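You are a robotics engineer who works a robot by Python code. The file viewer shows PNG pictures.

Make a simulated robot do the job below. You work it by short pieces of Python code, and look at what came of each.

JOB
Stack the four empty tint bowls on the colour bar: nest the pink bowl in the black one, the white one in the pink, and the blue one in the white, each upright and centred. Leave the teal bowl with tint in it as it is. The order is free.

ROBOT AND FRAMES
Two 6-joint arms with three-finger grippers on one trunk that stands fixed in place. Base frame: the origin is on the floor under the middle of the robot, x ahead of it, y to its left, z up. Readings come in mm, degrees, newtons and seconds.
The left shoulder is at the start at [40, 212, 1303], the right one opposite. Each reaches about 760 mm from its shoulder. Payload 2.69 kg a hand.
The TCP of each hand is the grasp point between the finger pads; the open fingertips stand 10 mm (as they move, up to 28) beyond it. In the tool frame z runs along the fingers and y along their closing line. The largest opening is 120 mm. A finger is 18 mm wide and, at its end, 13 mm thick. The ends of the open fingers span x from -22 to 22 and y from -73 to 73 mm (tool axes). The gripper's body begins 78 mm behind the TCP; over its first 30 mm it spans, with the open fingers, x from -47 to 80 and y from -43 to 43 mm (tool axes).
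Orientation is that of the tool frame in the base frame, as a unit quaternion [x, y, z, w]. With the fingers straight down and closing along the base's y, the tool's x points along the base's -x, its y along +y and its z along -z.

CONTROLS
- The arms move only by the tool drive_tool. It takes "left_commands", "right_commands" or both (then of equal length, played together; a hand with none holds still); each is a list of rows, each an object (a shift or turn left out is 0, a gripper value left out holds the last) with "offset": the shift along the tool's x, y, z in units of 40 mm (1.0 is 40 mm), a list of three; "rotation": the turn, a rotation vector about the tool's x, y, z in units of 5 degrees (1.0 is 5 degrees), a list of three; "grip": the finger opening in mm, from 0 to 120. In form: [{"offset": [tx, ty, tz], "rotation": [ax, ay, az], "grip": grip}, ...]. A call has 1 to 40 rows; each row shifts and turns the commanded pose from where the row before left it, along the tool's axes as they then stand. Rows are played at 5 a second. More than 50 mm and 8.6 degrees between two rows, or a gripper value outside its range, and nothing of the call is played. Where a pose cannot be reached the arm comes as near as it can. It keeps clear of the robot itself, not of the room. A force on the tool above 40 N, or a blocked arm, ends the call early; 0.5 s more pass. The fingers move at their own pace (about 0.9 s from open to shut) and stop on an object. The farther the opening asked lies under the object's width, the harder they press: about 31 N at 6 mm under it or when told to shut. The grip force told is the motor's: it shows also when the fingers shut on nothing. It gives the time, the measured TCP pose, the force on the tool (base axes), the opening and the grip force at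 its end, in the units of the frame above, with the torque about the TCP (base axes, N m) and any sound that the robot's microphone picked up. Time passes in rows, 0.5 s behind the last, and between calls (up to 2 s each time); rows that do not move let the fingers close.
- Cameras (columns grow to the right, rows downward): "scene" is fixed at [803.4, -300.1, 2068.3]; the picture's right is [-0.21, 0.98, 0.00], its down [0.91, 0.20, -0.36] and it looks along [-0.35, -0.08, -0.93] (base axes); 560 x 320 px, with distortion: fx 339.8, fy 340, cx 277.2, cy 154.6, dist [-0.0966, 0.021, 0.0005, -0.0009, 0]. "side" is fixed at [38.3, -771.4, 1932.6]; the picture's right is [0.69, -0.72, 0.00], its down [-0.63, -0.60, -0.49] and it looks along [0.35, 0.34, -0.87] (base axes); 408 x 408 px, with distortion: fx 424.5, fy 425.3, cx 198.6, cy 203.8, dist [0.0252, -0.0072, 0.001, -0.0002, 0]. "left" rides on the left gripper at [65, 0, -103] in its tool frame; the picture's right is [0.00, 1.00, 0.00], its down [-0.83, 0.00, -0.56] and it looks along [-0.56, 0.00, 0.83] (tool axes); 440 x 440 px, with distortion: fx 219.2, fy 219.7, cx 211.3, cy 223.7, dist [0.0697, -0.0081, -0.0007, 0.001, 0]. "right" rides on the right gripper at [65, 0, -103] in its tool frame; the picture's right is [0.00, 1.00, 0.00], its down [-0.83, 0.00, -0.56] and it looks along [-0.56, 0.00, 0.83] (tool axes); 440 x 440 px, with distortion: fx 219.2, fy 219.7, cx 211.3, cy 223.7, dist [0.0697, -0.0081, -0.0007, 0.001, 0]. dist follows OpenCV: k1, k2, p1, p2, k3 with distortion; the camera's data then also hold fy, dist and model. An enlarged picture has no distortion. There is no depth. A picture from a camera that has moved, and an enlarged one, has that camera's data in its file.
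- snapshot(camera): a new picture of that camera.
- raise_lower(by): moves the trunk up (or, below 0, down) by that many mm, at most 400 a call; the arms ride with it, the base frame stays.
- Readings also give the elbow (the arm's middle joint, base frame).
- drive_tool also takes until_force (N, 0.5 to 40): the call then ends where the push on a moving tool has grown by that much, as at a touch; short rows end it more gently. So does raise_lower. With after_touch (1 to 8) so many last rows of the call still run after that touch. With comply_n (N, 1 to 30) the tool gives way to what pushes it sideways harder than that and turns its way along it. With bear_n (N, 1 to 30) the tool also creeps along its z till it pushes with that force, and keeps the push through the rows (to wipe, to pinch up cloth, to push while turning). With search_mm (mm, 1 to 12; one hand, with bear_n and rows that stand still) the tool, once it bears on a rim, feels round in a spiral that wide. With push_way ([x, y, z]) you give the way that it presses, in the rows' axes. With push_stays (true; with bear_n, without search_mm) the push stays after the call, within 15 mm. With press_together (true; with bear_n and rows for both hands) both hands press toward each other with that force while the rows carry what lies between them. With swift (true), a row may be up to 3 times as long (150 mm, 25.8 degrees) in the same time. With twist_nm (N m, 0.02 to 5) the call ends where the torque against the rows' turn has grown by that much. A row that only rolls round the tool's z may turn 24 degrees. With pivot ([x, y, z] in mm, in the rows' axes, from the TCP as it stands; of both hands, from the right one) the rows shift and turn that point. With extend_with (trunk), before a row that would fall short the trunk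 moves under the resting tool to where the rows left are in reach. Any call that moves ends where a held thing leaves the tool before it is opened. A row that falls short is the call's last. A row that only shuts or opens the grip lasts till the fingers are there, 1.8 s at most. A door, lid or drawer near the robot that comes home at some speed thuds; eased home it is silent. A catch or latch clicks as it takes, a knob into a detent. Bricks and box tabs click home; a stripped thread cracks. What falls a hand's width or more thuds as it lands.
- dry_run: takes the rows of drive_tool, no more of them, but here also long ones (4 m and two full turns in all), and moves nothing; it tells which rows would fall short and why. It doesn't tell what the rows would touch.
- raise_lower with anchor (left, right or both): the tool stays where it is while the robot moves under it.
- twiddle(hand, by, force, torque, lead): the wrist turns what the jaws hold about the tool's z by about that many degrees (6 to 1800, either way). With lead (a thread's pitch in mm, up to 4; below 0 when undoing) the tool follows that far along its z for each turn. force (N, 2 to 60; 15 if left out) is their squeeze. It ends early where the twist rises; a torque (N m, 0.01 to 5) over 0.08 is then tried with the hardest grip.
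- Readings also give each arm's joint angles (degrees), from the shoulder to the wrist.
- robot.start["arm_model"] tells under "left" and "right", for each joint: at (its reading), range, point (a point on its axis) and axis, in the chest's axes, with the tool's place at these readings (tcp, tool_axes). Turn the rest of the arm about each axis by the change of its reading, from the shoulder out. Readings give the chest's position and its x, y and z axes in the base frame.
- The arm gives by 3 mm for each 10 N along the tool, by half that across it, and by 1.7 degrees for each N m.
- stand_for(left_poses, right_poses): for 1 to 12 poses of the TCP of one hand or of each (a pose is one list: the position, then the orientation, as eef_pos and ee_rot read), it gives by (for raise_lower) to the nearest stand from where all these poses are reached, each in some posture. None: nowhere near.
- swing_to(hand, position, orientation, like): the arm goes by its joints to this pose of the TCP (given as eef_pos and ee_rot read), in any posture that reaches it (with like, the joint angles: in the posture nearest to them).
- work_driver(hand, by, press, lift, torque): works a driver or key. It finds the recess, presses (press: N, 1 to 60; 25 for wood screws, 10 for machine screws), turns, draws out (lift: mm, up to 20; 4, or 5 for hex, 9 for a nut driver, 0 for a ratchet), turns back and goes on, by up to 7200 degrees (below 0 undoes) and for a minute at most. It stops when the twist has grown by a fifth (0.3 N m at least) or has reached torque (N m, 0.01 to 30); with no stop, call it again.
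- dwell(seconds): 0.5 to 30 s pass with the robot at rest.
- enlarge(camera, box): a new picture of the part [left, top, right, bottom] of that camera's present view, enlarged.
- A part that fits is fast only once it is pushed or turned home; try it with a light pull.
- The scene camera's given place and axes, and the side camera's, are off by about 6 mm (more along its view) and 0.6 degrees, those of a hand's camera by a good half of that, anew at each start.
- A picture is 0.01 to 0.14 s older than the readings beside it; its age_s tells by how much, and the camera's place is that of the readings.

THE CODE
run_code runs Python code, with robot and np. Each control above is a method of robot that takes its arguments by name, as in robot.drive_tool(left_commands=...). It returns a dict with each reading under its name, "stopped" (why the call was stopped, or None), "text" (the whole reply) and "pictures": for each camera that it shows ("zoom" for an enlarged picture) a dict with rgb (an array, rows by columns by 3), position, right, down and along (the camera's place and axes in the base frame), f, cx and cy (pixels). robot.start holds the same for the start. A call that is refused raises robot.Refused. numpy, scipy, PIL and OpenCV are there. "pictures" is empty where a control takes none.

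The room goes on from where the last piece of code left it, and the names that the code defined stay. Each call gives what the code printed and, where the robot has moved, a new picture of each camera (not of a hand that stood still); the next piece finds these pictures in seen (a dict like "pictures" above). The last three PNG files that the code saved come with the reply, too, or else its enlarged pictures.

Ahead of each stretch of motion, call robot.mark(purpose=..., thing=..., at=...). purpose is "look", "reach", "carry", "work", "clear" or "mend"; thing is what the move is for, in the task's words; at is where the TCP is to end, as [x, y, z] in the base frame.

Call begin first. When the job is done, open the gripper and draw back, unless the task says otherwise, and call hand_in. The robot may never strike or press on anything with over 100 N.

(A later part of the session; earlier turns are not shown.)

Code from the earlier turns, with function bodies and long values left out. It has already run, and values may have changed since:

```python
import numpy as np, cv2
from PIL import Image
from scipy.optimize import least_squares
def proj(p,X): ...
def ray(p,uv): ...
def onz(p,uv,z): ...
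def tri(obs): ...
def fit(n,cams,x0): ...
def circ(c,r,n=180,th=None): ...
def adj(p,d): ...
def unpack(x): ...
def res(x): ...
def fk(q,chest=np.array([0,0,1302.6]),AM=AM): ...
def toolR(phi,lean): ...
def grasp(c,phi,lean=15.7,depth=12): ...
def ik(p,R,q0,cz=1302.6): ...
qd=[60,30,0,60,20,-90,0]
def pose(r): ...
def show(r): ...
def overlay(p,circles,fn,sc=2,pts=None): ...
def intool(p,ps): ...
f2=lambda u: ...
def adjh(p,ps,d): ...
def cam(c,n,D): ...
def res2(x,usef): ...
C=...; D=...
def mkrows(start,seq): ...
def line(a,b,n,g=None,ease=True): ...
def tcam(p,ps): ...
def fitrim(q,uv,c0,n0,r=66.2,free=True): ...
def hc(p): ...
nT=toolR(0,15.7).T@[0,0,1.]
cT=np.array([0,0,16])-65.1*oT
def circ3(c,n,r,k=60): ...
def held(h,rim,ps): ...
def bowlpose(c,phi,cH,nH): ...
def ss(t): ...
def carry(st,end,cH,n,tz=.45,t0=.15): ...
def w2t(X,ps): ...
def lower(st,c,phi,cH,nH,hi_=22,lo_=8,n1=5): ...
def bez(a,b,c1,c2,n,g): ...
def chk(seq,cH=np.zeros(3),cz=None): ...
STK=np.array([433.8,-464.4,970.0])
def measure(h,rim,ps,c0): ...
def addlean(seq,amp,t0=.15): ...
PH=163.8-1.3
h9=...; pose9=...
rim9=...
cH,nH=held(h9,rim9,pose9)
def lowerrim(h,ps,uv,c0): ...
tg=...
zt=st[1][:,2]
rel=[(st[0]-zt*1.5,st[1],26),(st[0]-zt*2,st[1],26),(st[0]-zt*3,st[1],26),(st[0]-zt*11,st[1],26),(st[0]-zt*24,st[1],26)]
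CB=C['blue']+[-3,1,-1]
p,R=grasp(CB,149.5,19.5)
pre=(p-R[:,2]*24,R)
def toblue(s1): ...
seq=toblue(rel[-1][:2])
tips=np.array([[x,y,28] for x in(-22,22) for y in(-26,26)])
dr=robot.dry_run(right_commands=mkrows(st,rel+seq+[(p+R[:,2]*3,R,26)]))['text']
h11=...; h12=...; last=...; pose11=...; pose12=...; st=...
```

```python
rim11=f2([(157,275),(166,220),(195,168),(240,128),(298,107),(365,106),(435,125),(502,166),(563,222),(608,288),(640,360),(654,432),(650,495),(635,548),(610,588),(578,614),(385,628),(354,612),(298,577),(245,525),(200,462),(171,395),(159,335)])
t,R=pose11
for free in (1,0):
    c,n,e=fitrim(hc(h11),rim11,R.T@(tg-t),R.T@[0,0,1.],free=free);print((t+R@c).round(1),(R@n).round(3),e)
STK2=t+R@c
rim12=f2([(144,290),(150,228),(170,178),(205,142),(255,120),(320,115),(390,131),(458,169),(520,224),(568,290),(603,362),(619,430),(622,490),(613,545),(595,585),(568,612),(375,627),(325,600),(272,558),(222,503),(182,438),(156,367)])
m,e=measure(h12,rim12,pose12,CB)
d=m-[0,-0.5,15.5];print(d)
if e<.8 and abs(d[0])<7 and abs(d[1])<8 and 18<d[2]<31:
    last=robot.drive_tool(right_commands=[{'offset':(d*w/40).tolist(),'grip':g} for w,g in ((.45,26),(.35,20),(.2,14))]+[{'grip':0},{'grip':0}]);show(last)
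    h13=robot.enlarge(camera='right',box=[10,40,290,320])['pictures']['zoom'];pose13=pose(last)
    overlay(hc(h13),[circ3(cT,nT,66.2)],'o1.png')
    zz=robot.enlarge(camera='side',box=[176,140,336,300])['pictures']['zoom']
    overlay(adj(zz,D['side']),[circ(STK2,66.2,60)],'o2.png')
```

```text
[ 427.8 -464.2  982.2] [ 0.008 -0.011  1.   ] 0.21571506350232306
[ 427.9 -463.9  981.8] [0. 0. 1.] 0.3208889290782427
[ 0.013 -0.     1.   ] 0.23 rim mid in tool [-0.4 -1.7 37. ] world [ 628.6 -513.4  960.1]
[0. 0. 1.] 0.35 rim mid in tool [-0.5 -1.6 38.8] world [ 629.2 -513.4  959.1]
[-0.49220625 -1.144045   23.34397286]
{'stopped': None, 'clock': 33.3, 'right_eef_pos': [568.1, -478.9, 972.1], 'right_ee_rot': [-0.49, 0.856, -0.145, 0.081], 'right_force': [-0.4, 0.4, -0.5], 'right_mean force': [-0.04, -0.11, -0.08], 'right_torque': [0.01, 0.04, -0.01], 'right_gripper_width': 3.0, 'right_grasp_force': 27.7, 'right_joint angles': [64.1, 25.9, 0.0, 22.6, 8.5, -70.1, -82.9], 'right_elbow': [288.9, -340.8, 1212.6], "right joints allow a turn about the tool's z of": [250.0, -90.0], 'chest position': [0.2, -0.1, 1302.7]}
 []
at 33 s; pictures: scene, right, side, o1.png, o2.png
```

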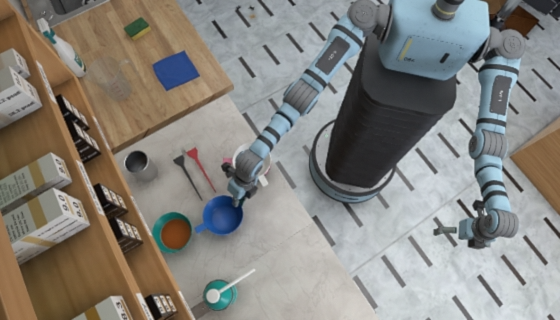

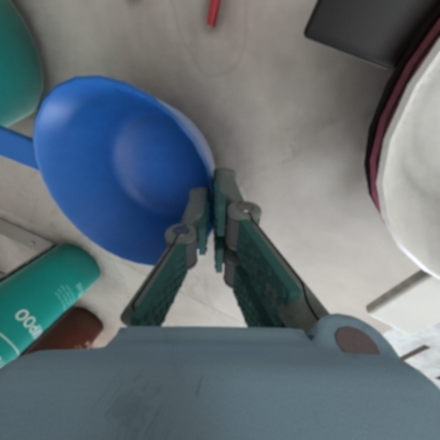

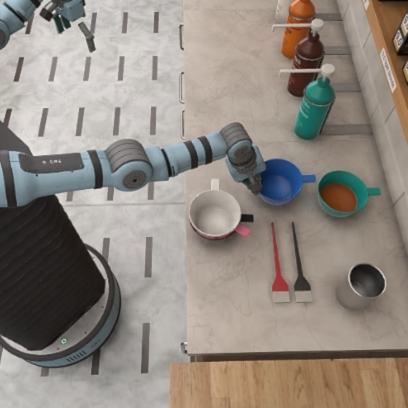

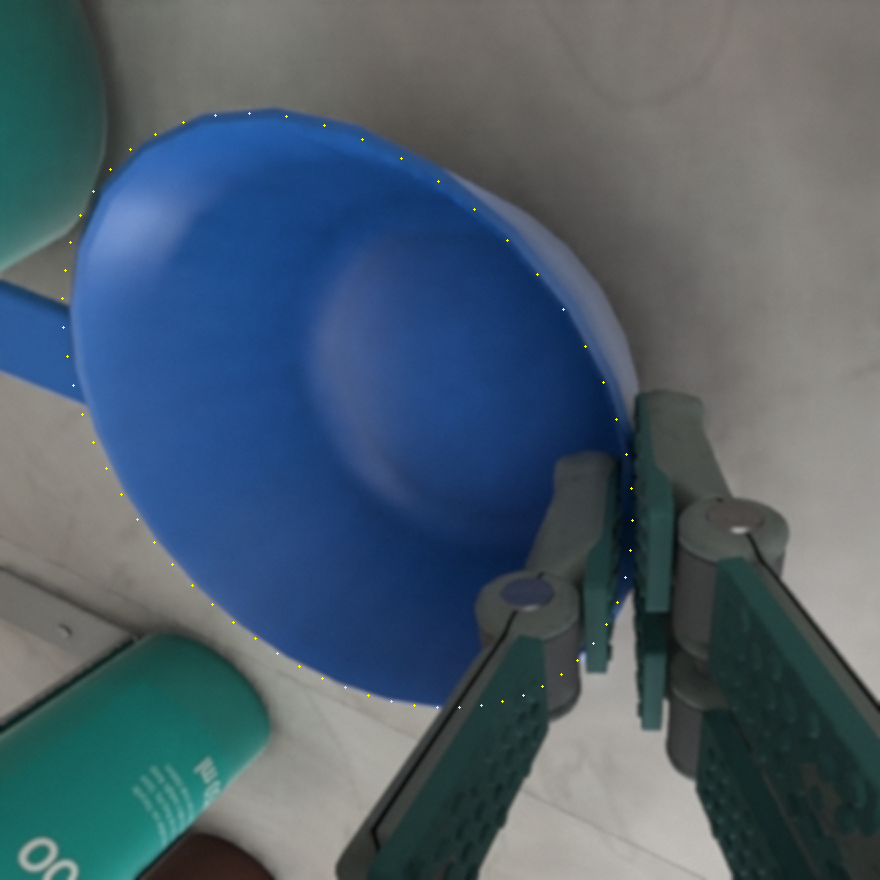

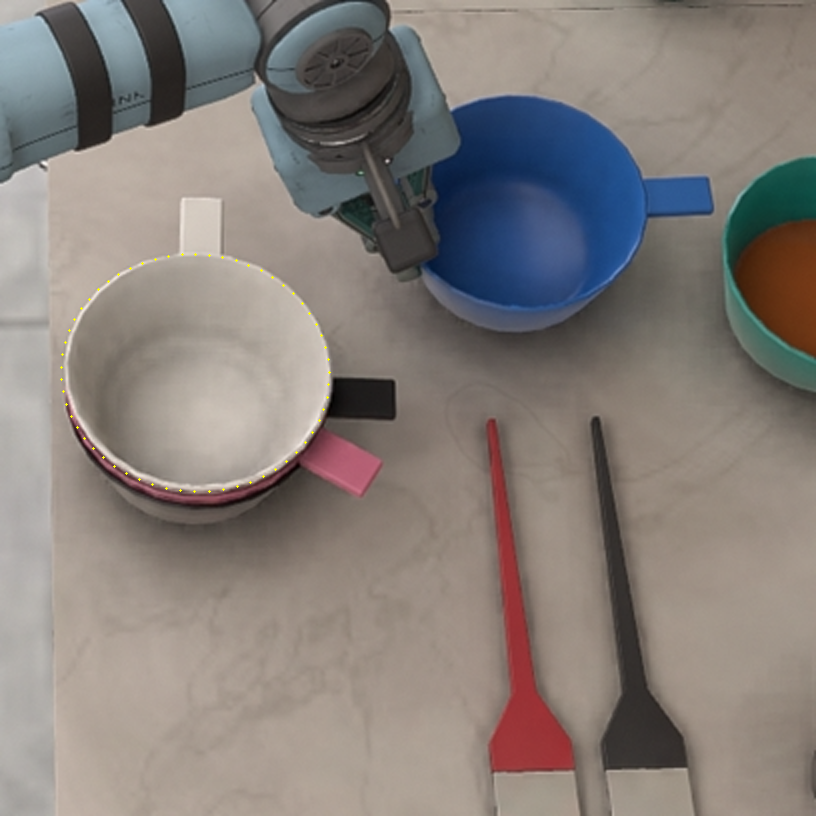

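```python
rim13=f2([(71,310),(77,250),(99,192),(141,145),(203,115),(278,107),(360,125),(440,167),(512,227),(570,300),(608,375),(385,701),(320,674),(255,636),(195,585),(138,515),(96,435),(77,370)])
cH,nH=held(h13,rim13,pose13)
st=pose(last);PH=165
end=bowlpose(STK2+[0,0,75],PH,cH,nH);seq=addlean(carry(st,end,cH,16,tz=.52,t0=.2),4,t0=.2);chk(seq,cH)
rows=mkrows(st,seq);dr=robot.dry_run(right_commands=rows)['text'];print(dr)
if 'every row' in dr and np.linalg.norm(cH-cT)<6:
    robot.mark(purpose='carry',thing='blue bowl',at=bowlpose(STK2+[0,0,12],PH,cH,nH)[0].round(1).tolist())
    last=robot.drive_tool(right_commands=rows);show(last);print(end[0])
    h14=robot.enlarge(camera='right',box=[10,40,290,320])['pictures']['zoom']; pose14=pose(last)
    overlay(hc(h14),[circ3(cH,nH,66.2),w2t(circ(STK2,66.2,60),pose14)],'o1.png')
    zz=robot.enlarge(camera='scene',box=[180,120,320,200])['pictures']['zoom']
    overlay(adj(zz,D['scene']),[circ(STK2,66.2,60),pose14[0]+circ3(cH,nH,66.2)@pose14[1].T],'o2.png')
```

```text
c [  0.9 -61.6  34.3] n [ 0.023 -0.269 -0.963] world n [-0.062  0.014  0.998] tilt 3.7 err 0.26 rim at grip [-0.   1.  16.7] world [ 627.5 -514.9  959.9]
[ 628. -515.  964.] [ 65.3  25.9   0.   20.9   8.1 -69.5 -83.2] 0.0
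[ 628. -515.  974.] [ 64.1  26.2   0.   25.7   8.6 -73.2 -82.7] 0.0
[ 628. -515.  989.] [ 63.6  26.6   0.   30.1   8.8 -77.1 -82.3] 0.0
[ 625. -514. 1006.] [ 62.3  27.2   0.   36.4   9.5 -82.1 -81.9] 0.0
[ 617. -512. 1024.] [ 58.9  28.5   0.   46.7  11.6 -88.9 -81.1] 0.0
[ 603. -509. 1040.] [ 54.8  30.5   0.   57.8  14.6 -95.4 -80. ] 0.0
[ 586. -504. 1053.] [  50.2   33.1    0.    68.5   18.7 -100.9  -78.4] 0.0
[ 565. -499. 1060.] [  45.2   36.4    0.    78.2   23.9 -104.9  -76.1] 0.0
[ 542. -493. 1062.] [  39.6   40.4    0.    86.8   30.1 -107.   -73. ] 0.0
[ 519. -487. 1062.] [  34.3   45.1    0.    94.    36.9 -108.   -69.4] 0.0
[ 496. -481. 1061.] [  29.3   50.2    0.   100.    43.9 -107.7  -65.6] 0.0
[ 475. -476. 1060.] [  24.6   55.6    0.   104.8   50.8 -106.3  -62. ] 0.0
[ 456. -471. 1059.] [  20.    61.1    0.   108.5   57.1 -103.7  -58.8] 0.0
[ 441. -467. 1058.] [  15.8   66.3    0.   111.2   62.3 -100.3  -56.3] 0.0
[ 431. -465. 1057.] [ 12.4  70.5   0.  112.9  65.9 -97.  -54.6] 0.0
[ 428. -464. 1057.] [ 11.   72.3   0.  113.5  67.3 -95.5 -53.9] 0.0
every row is in reach
{'stopped': None, 'clock': 36.8, 'right_eef_pos': [361.9, -444.6, 1073.8], 'right_ee_rot': [-0.602, 0.786, -0.115, 0.076], 'right_force': [0.4, -0.1, -0.3], 'right_torque': [0.01, 0.03, -0.01], 'right_gripper_width': 3.0, 'right_grasp_force': 28.2, 'right_joint angles': [10.2, 73.3, 0.0, 113.9, 68.1, -94.2, -53.1], 'right_elbow': [83.1, -494.3, 1226.3], "right joints allow a turn about the tool's z of": [220.0, -120.0], 'chest position': [0.1, -0.1, 1302.7]}
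 []
[ 361.94172742 -444.8959259  1073.19793056]
at 37 s; pictures: scene, right, side, o1.png, o2.png
```

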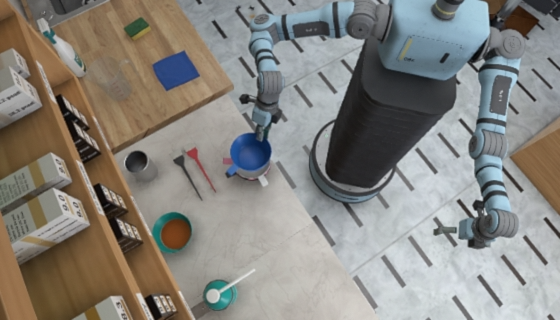

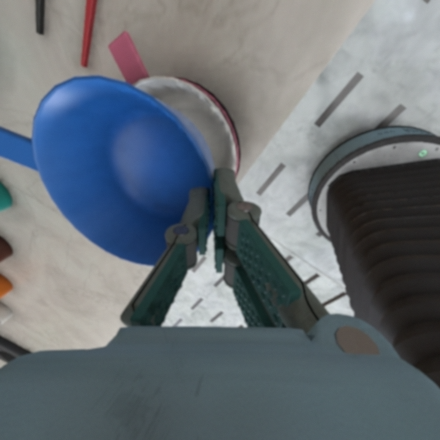

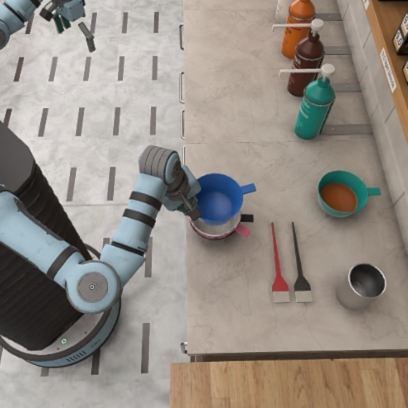

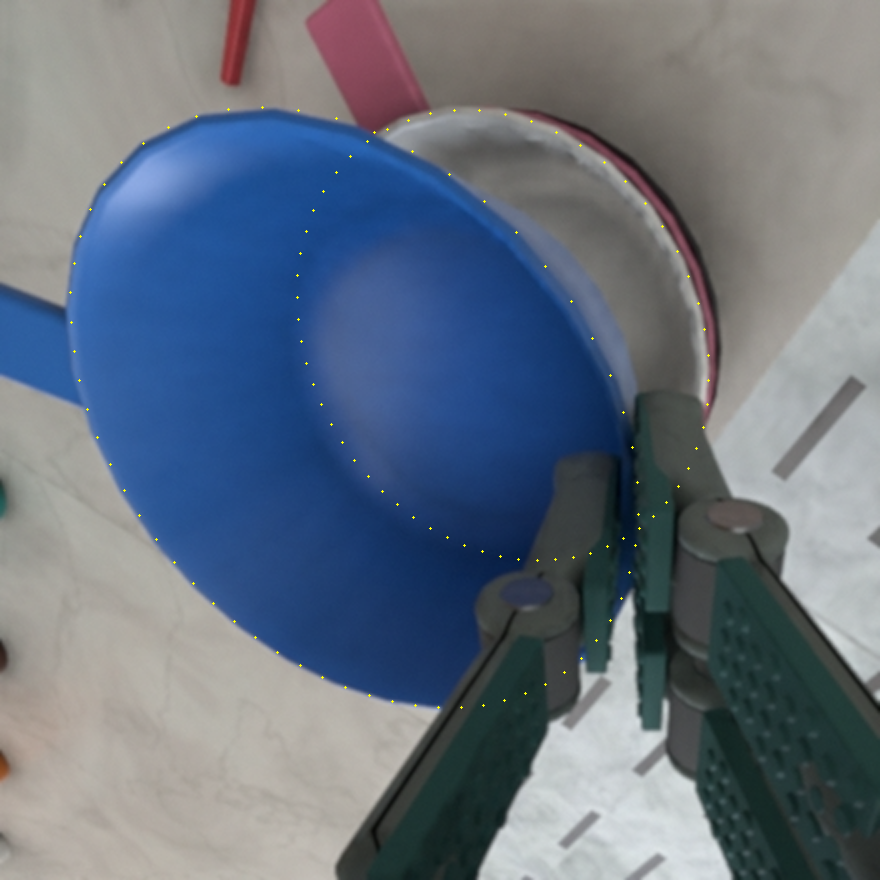

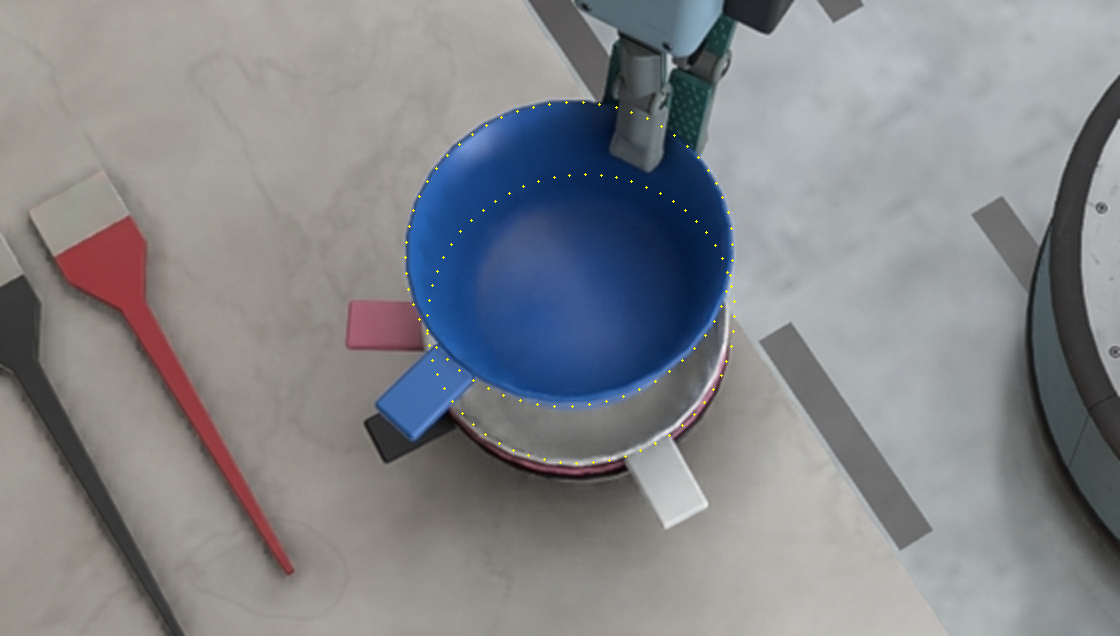

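```python
last=robot.drive_tool(right_commands=lower(pose(last),STK2,PH,cH,nH,hi_=22,lo_=14),until_force=2.5);show(last)
pose15=pose(last);print(pose15[0]+pose15[1]@cH-STK2)
h15=robot.enlarge(camera='right',box=[10,40,290,320])['pictures']['zoom']
overlay(hc(h15),[circ3(cH,nH,66.2),w2t(circ(STK2,66.2,60),pose15)],'o1.png')
overlay(robot.enlarge(camera='side',box=[176,172,260,256])['pictures']['zoom'],[],'o2.png')
```

```text
{'stopped': "stopped in row 9 (right hand): the force on the tool changed by as much as was asked; the commanded pose now lies on the row's line, as far along as the tool got", 'clock': 40.5, 'right_eef_pos': [361.4, -445.4, 1013.8], 'right_ee_rot': [-0.606, 0.783, -0.113, 0.078], 'right_force': [0.3, -0.6, 1.1], 'right_torque': [0.05, -0.02, -0.02], 'right_gripper_width': 3.0, 'right_grasp_force': 27.6, 'right_joint angles': [2.7, 67.4, 0.0, 111.2, 60.1, -88.0, -56.4], 'right_elbow': [71.4, -483.0, 1191.1], "right joints allow a turn about the tool's z of": [220.0, -110.0], 'chest position': [-0.2, -0.0, 1302.7]}
clock: 40.5
left_eef_pos: [552.1, 212.5, 1045.3]
left_ee_rot: [0.0, 1.0, 0.0, 0.0]
left_force: [0.1, -0.5, -0.5]
left_torque: [0.01, 0.01, 0.02]
left_gripper_width: 120.0
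left_grasp_force: 0.1
left_joint angles: [65.7, 0.0, 0.0, 45.0, 0.0, -110.7, 0.0]
left_elbow: [319.0, 207.2, 1209.0]
right_eef_po []
[-0.35212346  0.03503807 15.75071896]
at 40 s; pictures: scene, right, side, o1.png, o2.png
```

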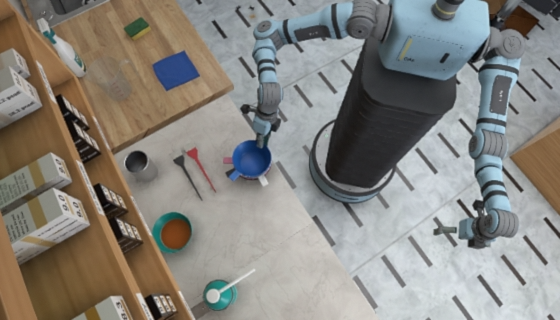

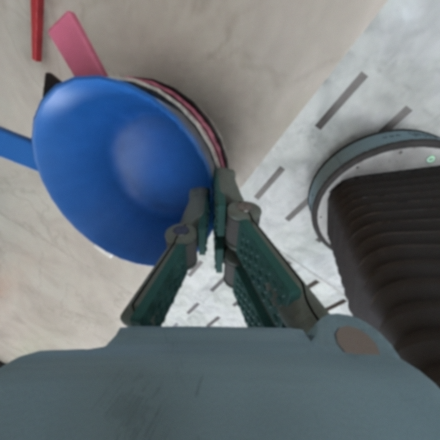

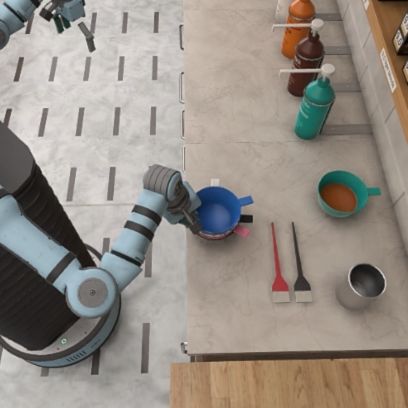

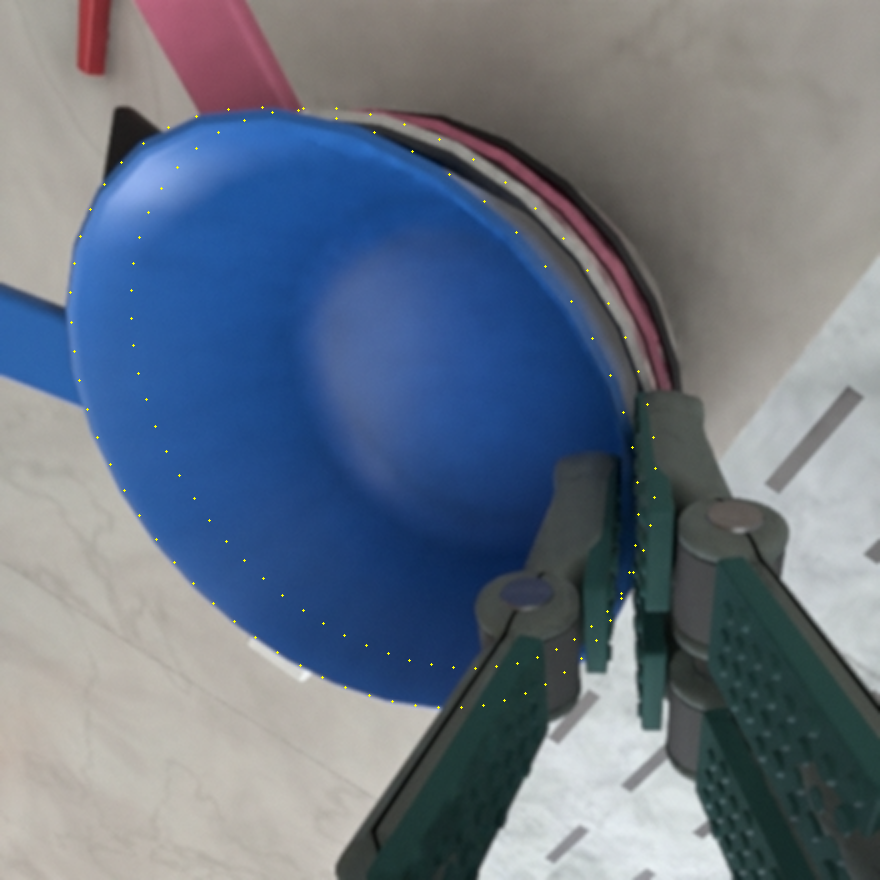

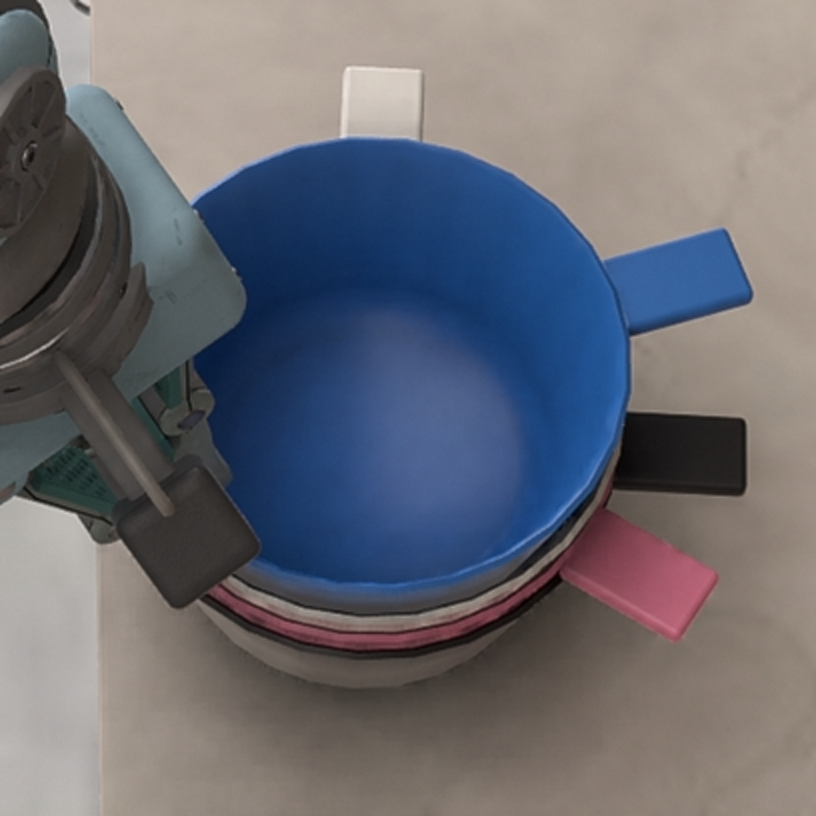

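```python
st=pose(last);zt=st[1][:,2];up=np.array([0,0,1.])
rel=[(st[0]-zt*2.5,st[1],None),(st[0]-zt*3,st[1],20),(st[0]-zt*3.5,st[1],20),(st[0]-zt*5,st[1],20),(st[0]-zt*13,st[1],20),(st[0]-zt*26,st[1],20)]
b=rel[-1][0]
rel+=[(b+up*h,st[1],g) for h,g in ((18,40),(40,70),(62,100),(80,120),(90,120))]
rows=mkrows(st,rel);dr=robot.dry_run(right_commands=rows)['text'];print(dr)
if 'every row' in dr:
    robot.mark(purpose='clear',thing='blue bowl',at=rel[-1][0].round(1).tolist())
    last=robot.drive_tool(right_commands=rows);show(last)
    h16=robot.enlarge(camera='right',box=[70,30,270,230])['pictures']['zoom'];pose16=pose(last)
    overlay(hc(h16),[w2t(circ(STK2+[0,0,10],66.2,60),pose16)],'o1.png')
    s16=robot.enlarge(camera='side',box=[176,172,260,256])['pictures']['zoom'];overlay(s16,[],'o2.png')
    c16=robot.enlarge(camera='scene',box=[194,130,306,194])['pictures']['zoom'];overlay(c16,[],'o3.png')
else: chk(rel)
```

```text
every row is in reach
{'stopped': None, 'clock': 43.5, 'right_eef_pos': [355.0, -441.6, 1129.3], 'right_ee_rot': [-0.606, 0.784, -0.115, 0.073], 'right_force': [0.0, 0.0, 0.3], 'right_torque': [0.03, 0.03, -0.02], 'right_gripper_width': 119.8, 'right_grasp_force': 0.1, 'right_joint angles': [21.2, 74.6, 0.0, 115.0, 73.7, -104.5, -52.6], 'right_elbow': [91.8, -495.8, 1242.0], "right joints allow a turn about the tool's z of": [220.0, -120.0], 'chest position': [-0.2, -0.0, 1302.7]}
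 []
at 43 s; pictures: scene, right, side, o1.png, o2.png, o3.png
```

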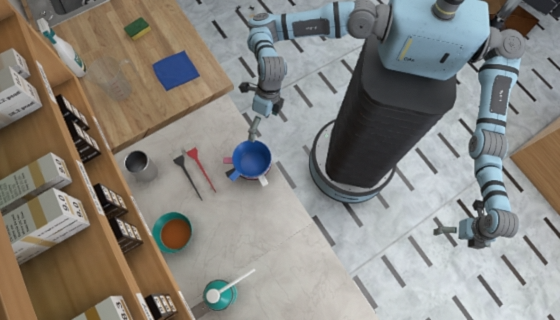

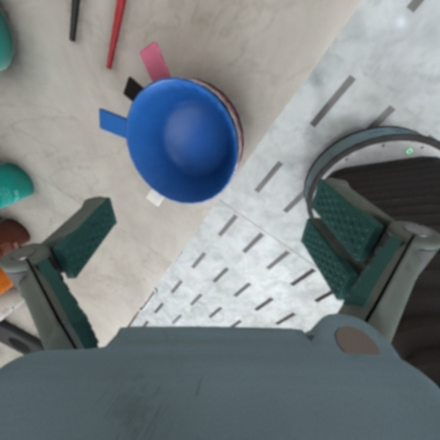

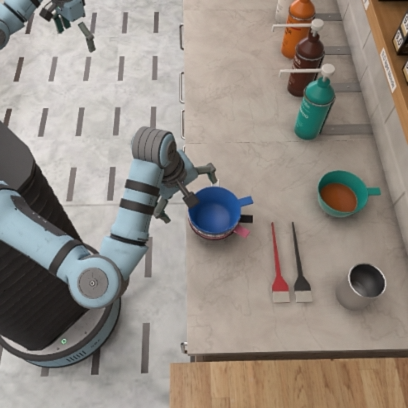

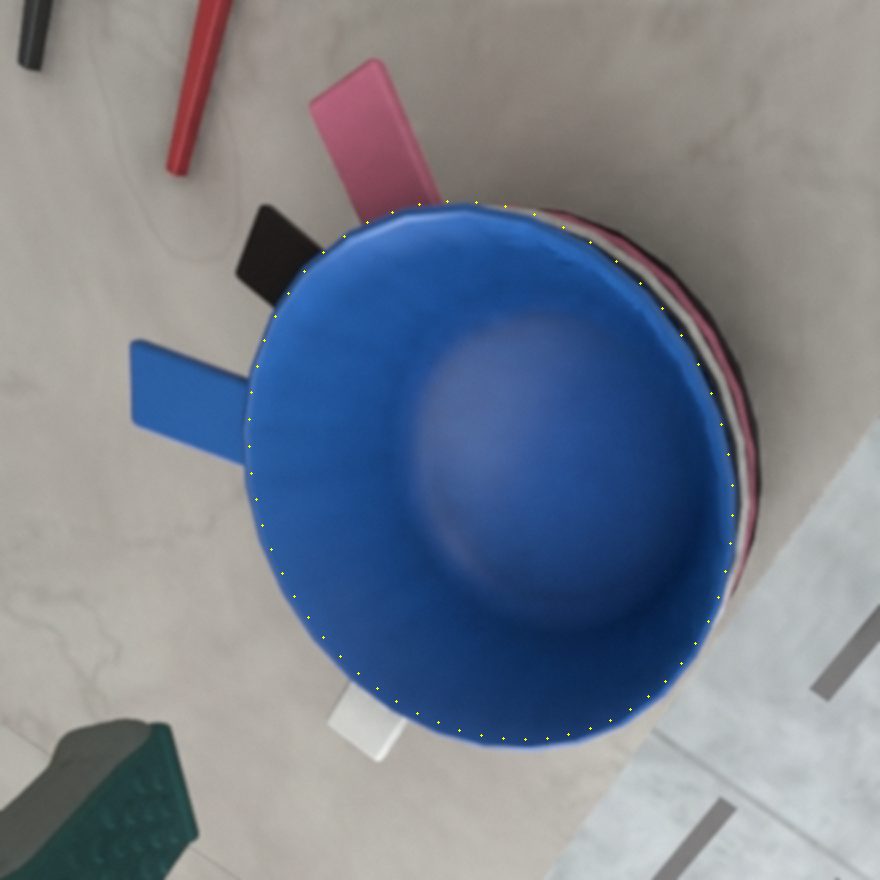

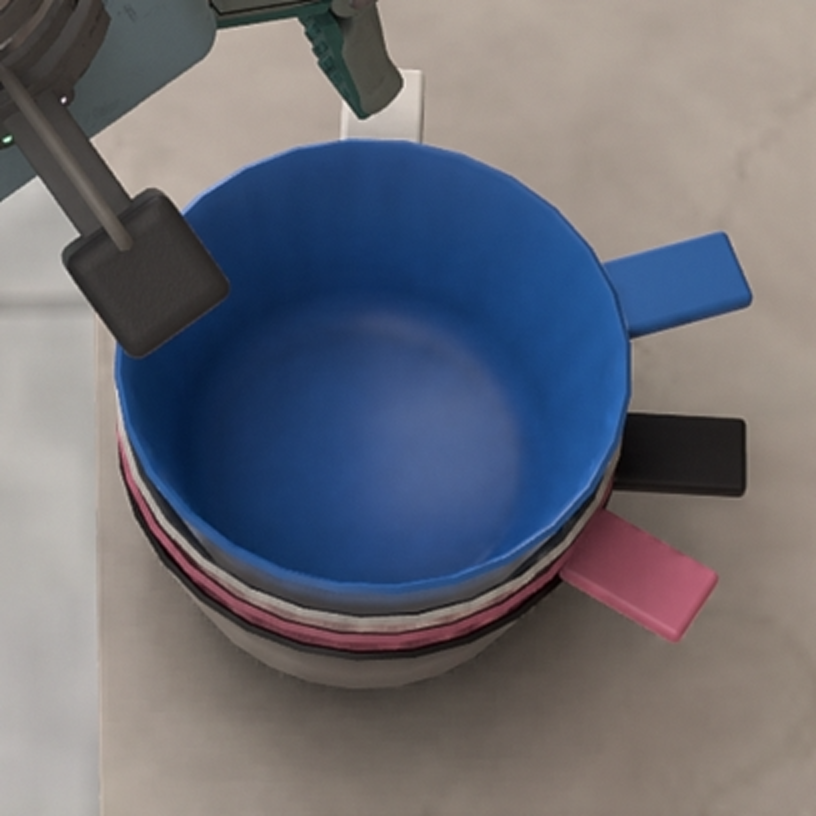

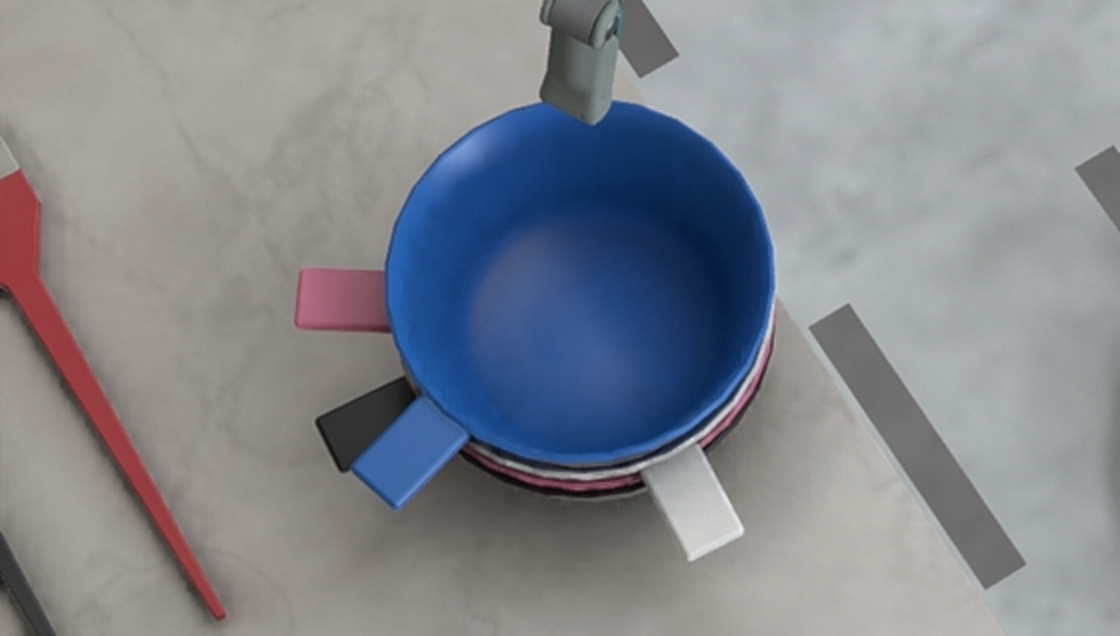

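```python
sv=adj(s16,D['side']);cv_=adj(c16,D['scene'])
bs=f2([(115,370),(130,440),(168,503),(227,554),(298,585),(378,594),(458,583),(528,551),(585,501),(620,438),(632,370),(620,300),(582,235),(520,180),(455,151),(375,139),(300,150),(232,178)])
bc=f2([(385,285),(395,232),(425,177),(470,132),(520,106),(630,102),(685,125),(735,168),(765,222),(776,280),(765,340),(735,393),(685,435),(630,456),(570,461),(510,450),(430,397),(397,345)])
for v,u in ((sv,bs),(cv_,bc)):
    c,n,e=fitrim(v,u,STK2+[0,0,14],np.array([0,0,1.]));print(c.round(1),n.round(3),round(e,2))
def fr(x):
    n=np.r_[x[3:5],1];n/=np.linalg.norm(n);o=[]
    for v,u in ((sv,bs),(cv_,bc)):
        d=ray(v,u);X=v['position']+d*(((x[:3]-v['position'])@n)/(d@n))[:,None];o+=list(np.linalg.norm(X-x[:3],axis=1)-x[5])
    return o
s=least_squares(fr,np.r_[STK2,0,0,66]);print(s.x.round(3),np.std(s.fun));cb=s.x[:3]
for nme,a_,b_ in (('blue',[(725,232),(752,303)],[(396,509),(351,469)]),('black',[(745,418),(746,492)],[(344,471),(316,421)]),('pink',[(718,575),(679,639)],[(295,327),(300,268)]),('white',[(423,70)],[(692,560)])):
    print(nme,[(X.round(1),e) for X,e in (tri([(sv,f2(u)),(cv_,f2(w))]) for u,w in zip(a_,b_))])
z=robot.enlarge(camera='side',box=[181,184,249,252])['pictures']['zoom']
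im=Image.fromarray(z['rgb']).crop((0,150,408,380)).resize((1224,690),Image.BICUBIC);im.save('o1.png')
for nme,uv in (('blue',(378,594)),('white',(378,631)),('pink',(378,649)),('black',(378,662))):
    zs=np.arange(940,1010,.25);print(nme,zs[np.argmin([abs(np.linalg.norm(onz(sv,f2(uv),z_)[0,:2]-cb[:2])-s.x[5]) for z_ in zs])])
```

```text
[ 428.7 -463.6  997.4] [-0.017  0.022  1.   ] 0.17
[ 425.2 -464.8  992.7] [0.    0.043 0.999] 0.38
[ 4.27695e+02 -4.64041e+02  9.99412e+02 -1.50000e-02  2.40000e-02
  6.60900e+01] 0.39006565988019043
blue [(array([ 519.7, -504.8,  997.5]), [0.1, 0.1]), (array([ 509. , -523.2,  995.9]), [0.0, 0.0])]
black [(array([ 499.9, -533.6,  957.7]), [0.4, 0.4]), (array([ 484. , -547.8,  956.5]), [0.0, 0.0])]
pink [(array([ 455.5, -560.9,  968.2]), [0.5, 0.5]), (array([ 434.4, -565.1,  968.9]), [0.2, 0.2])]
white [(array([ 511.5, -407.2,  979.8]), [0.3, 0.3])]
blue 1000.0
white 977.75
pink 966.5
black 958.5
at 43 s; pictures: o1.png
```

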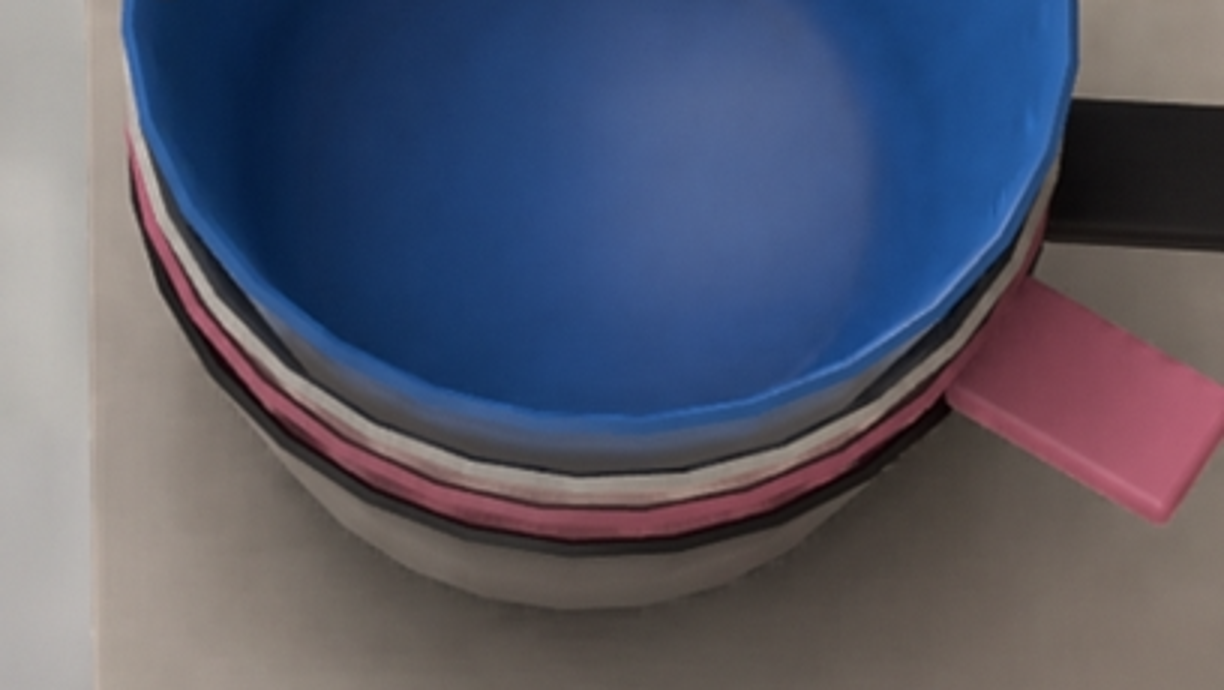

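Request:
hand_in()

```text
Handed in.
```

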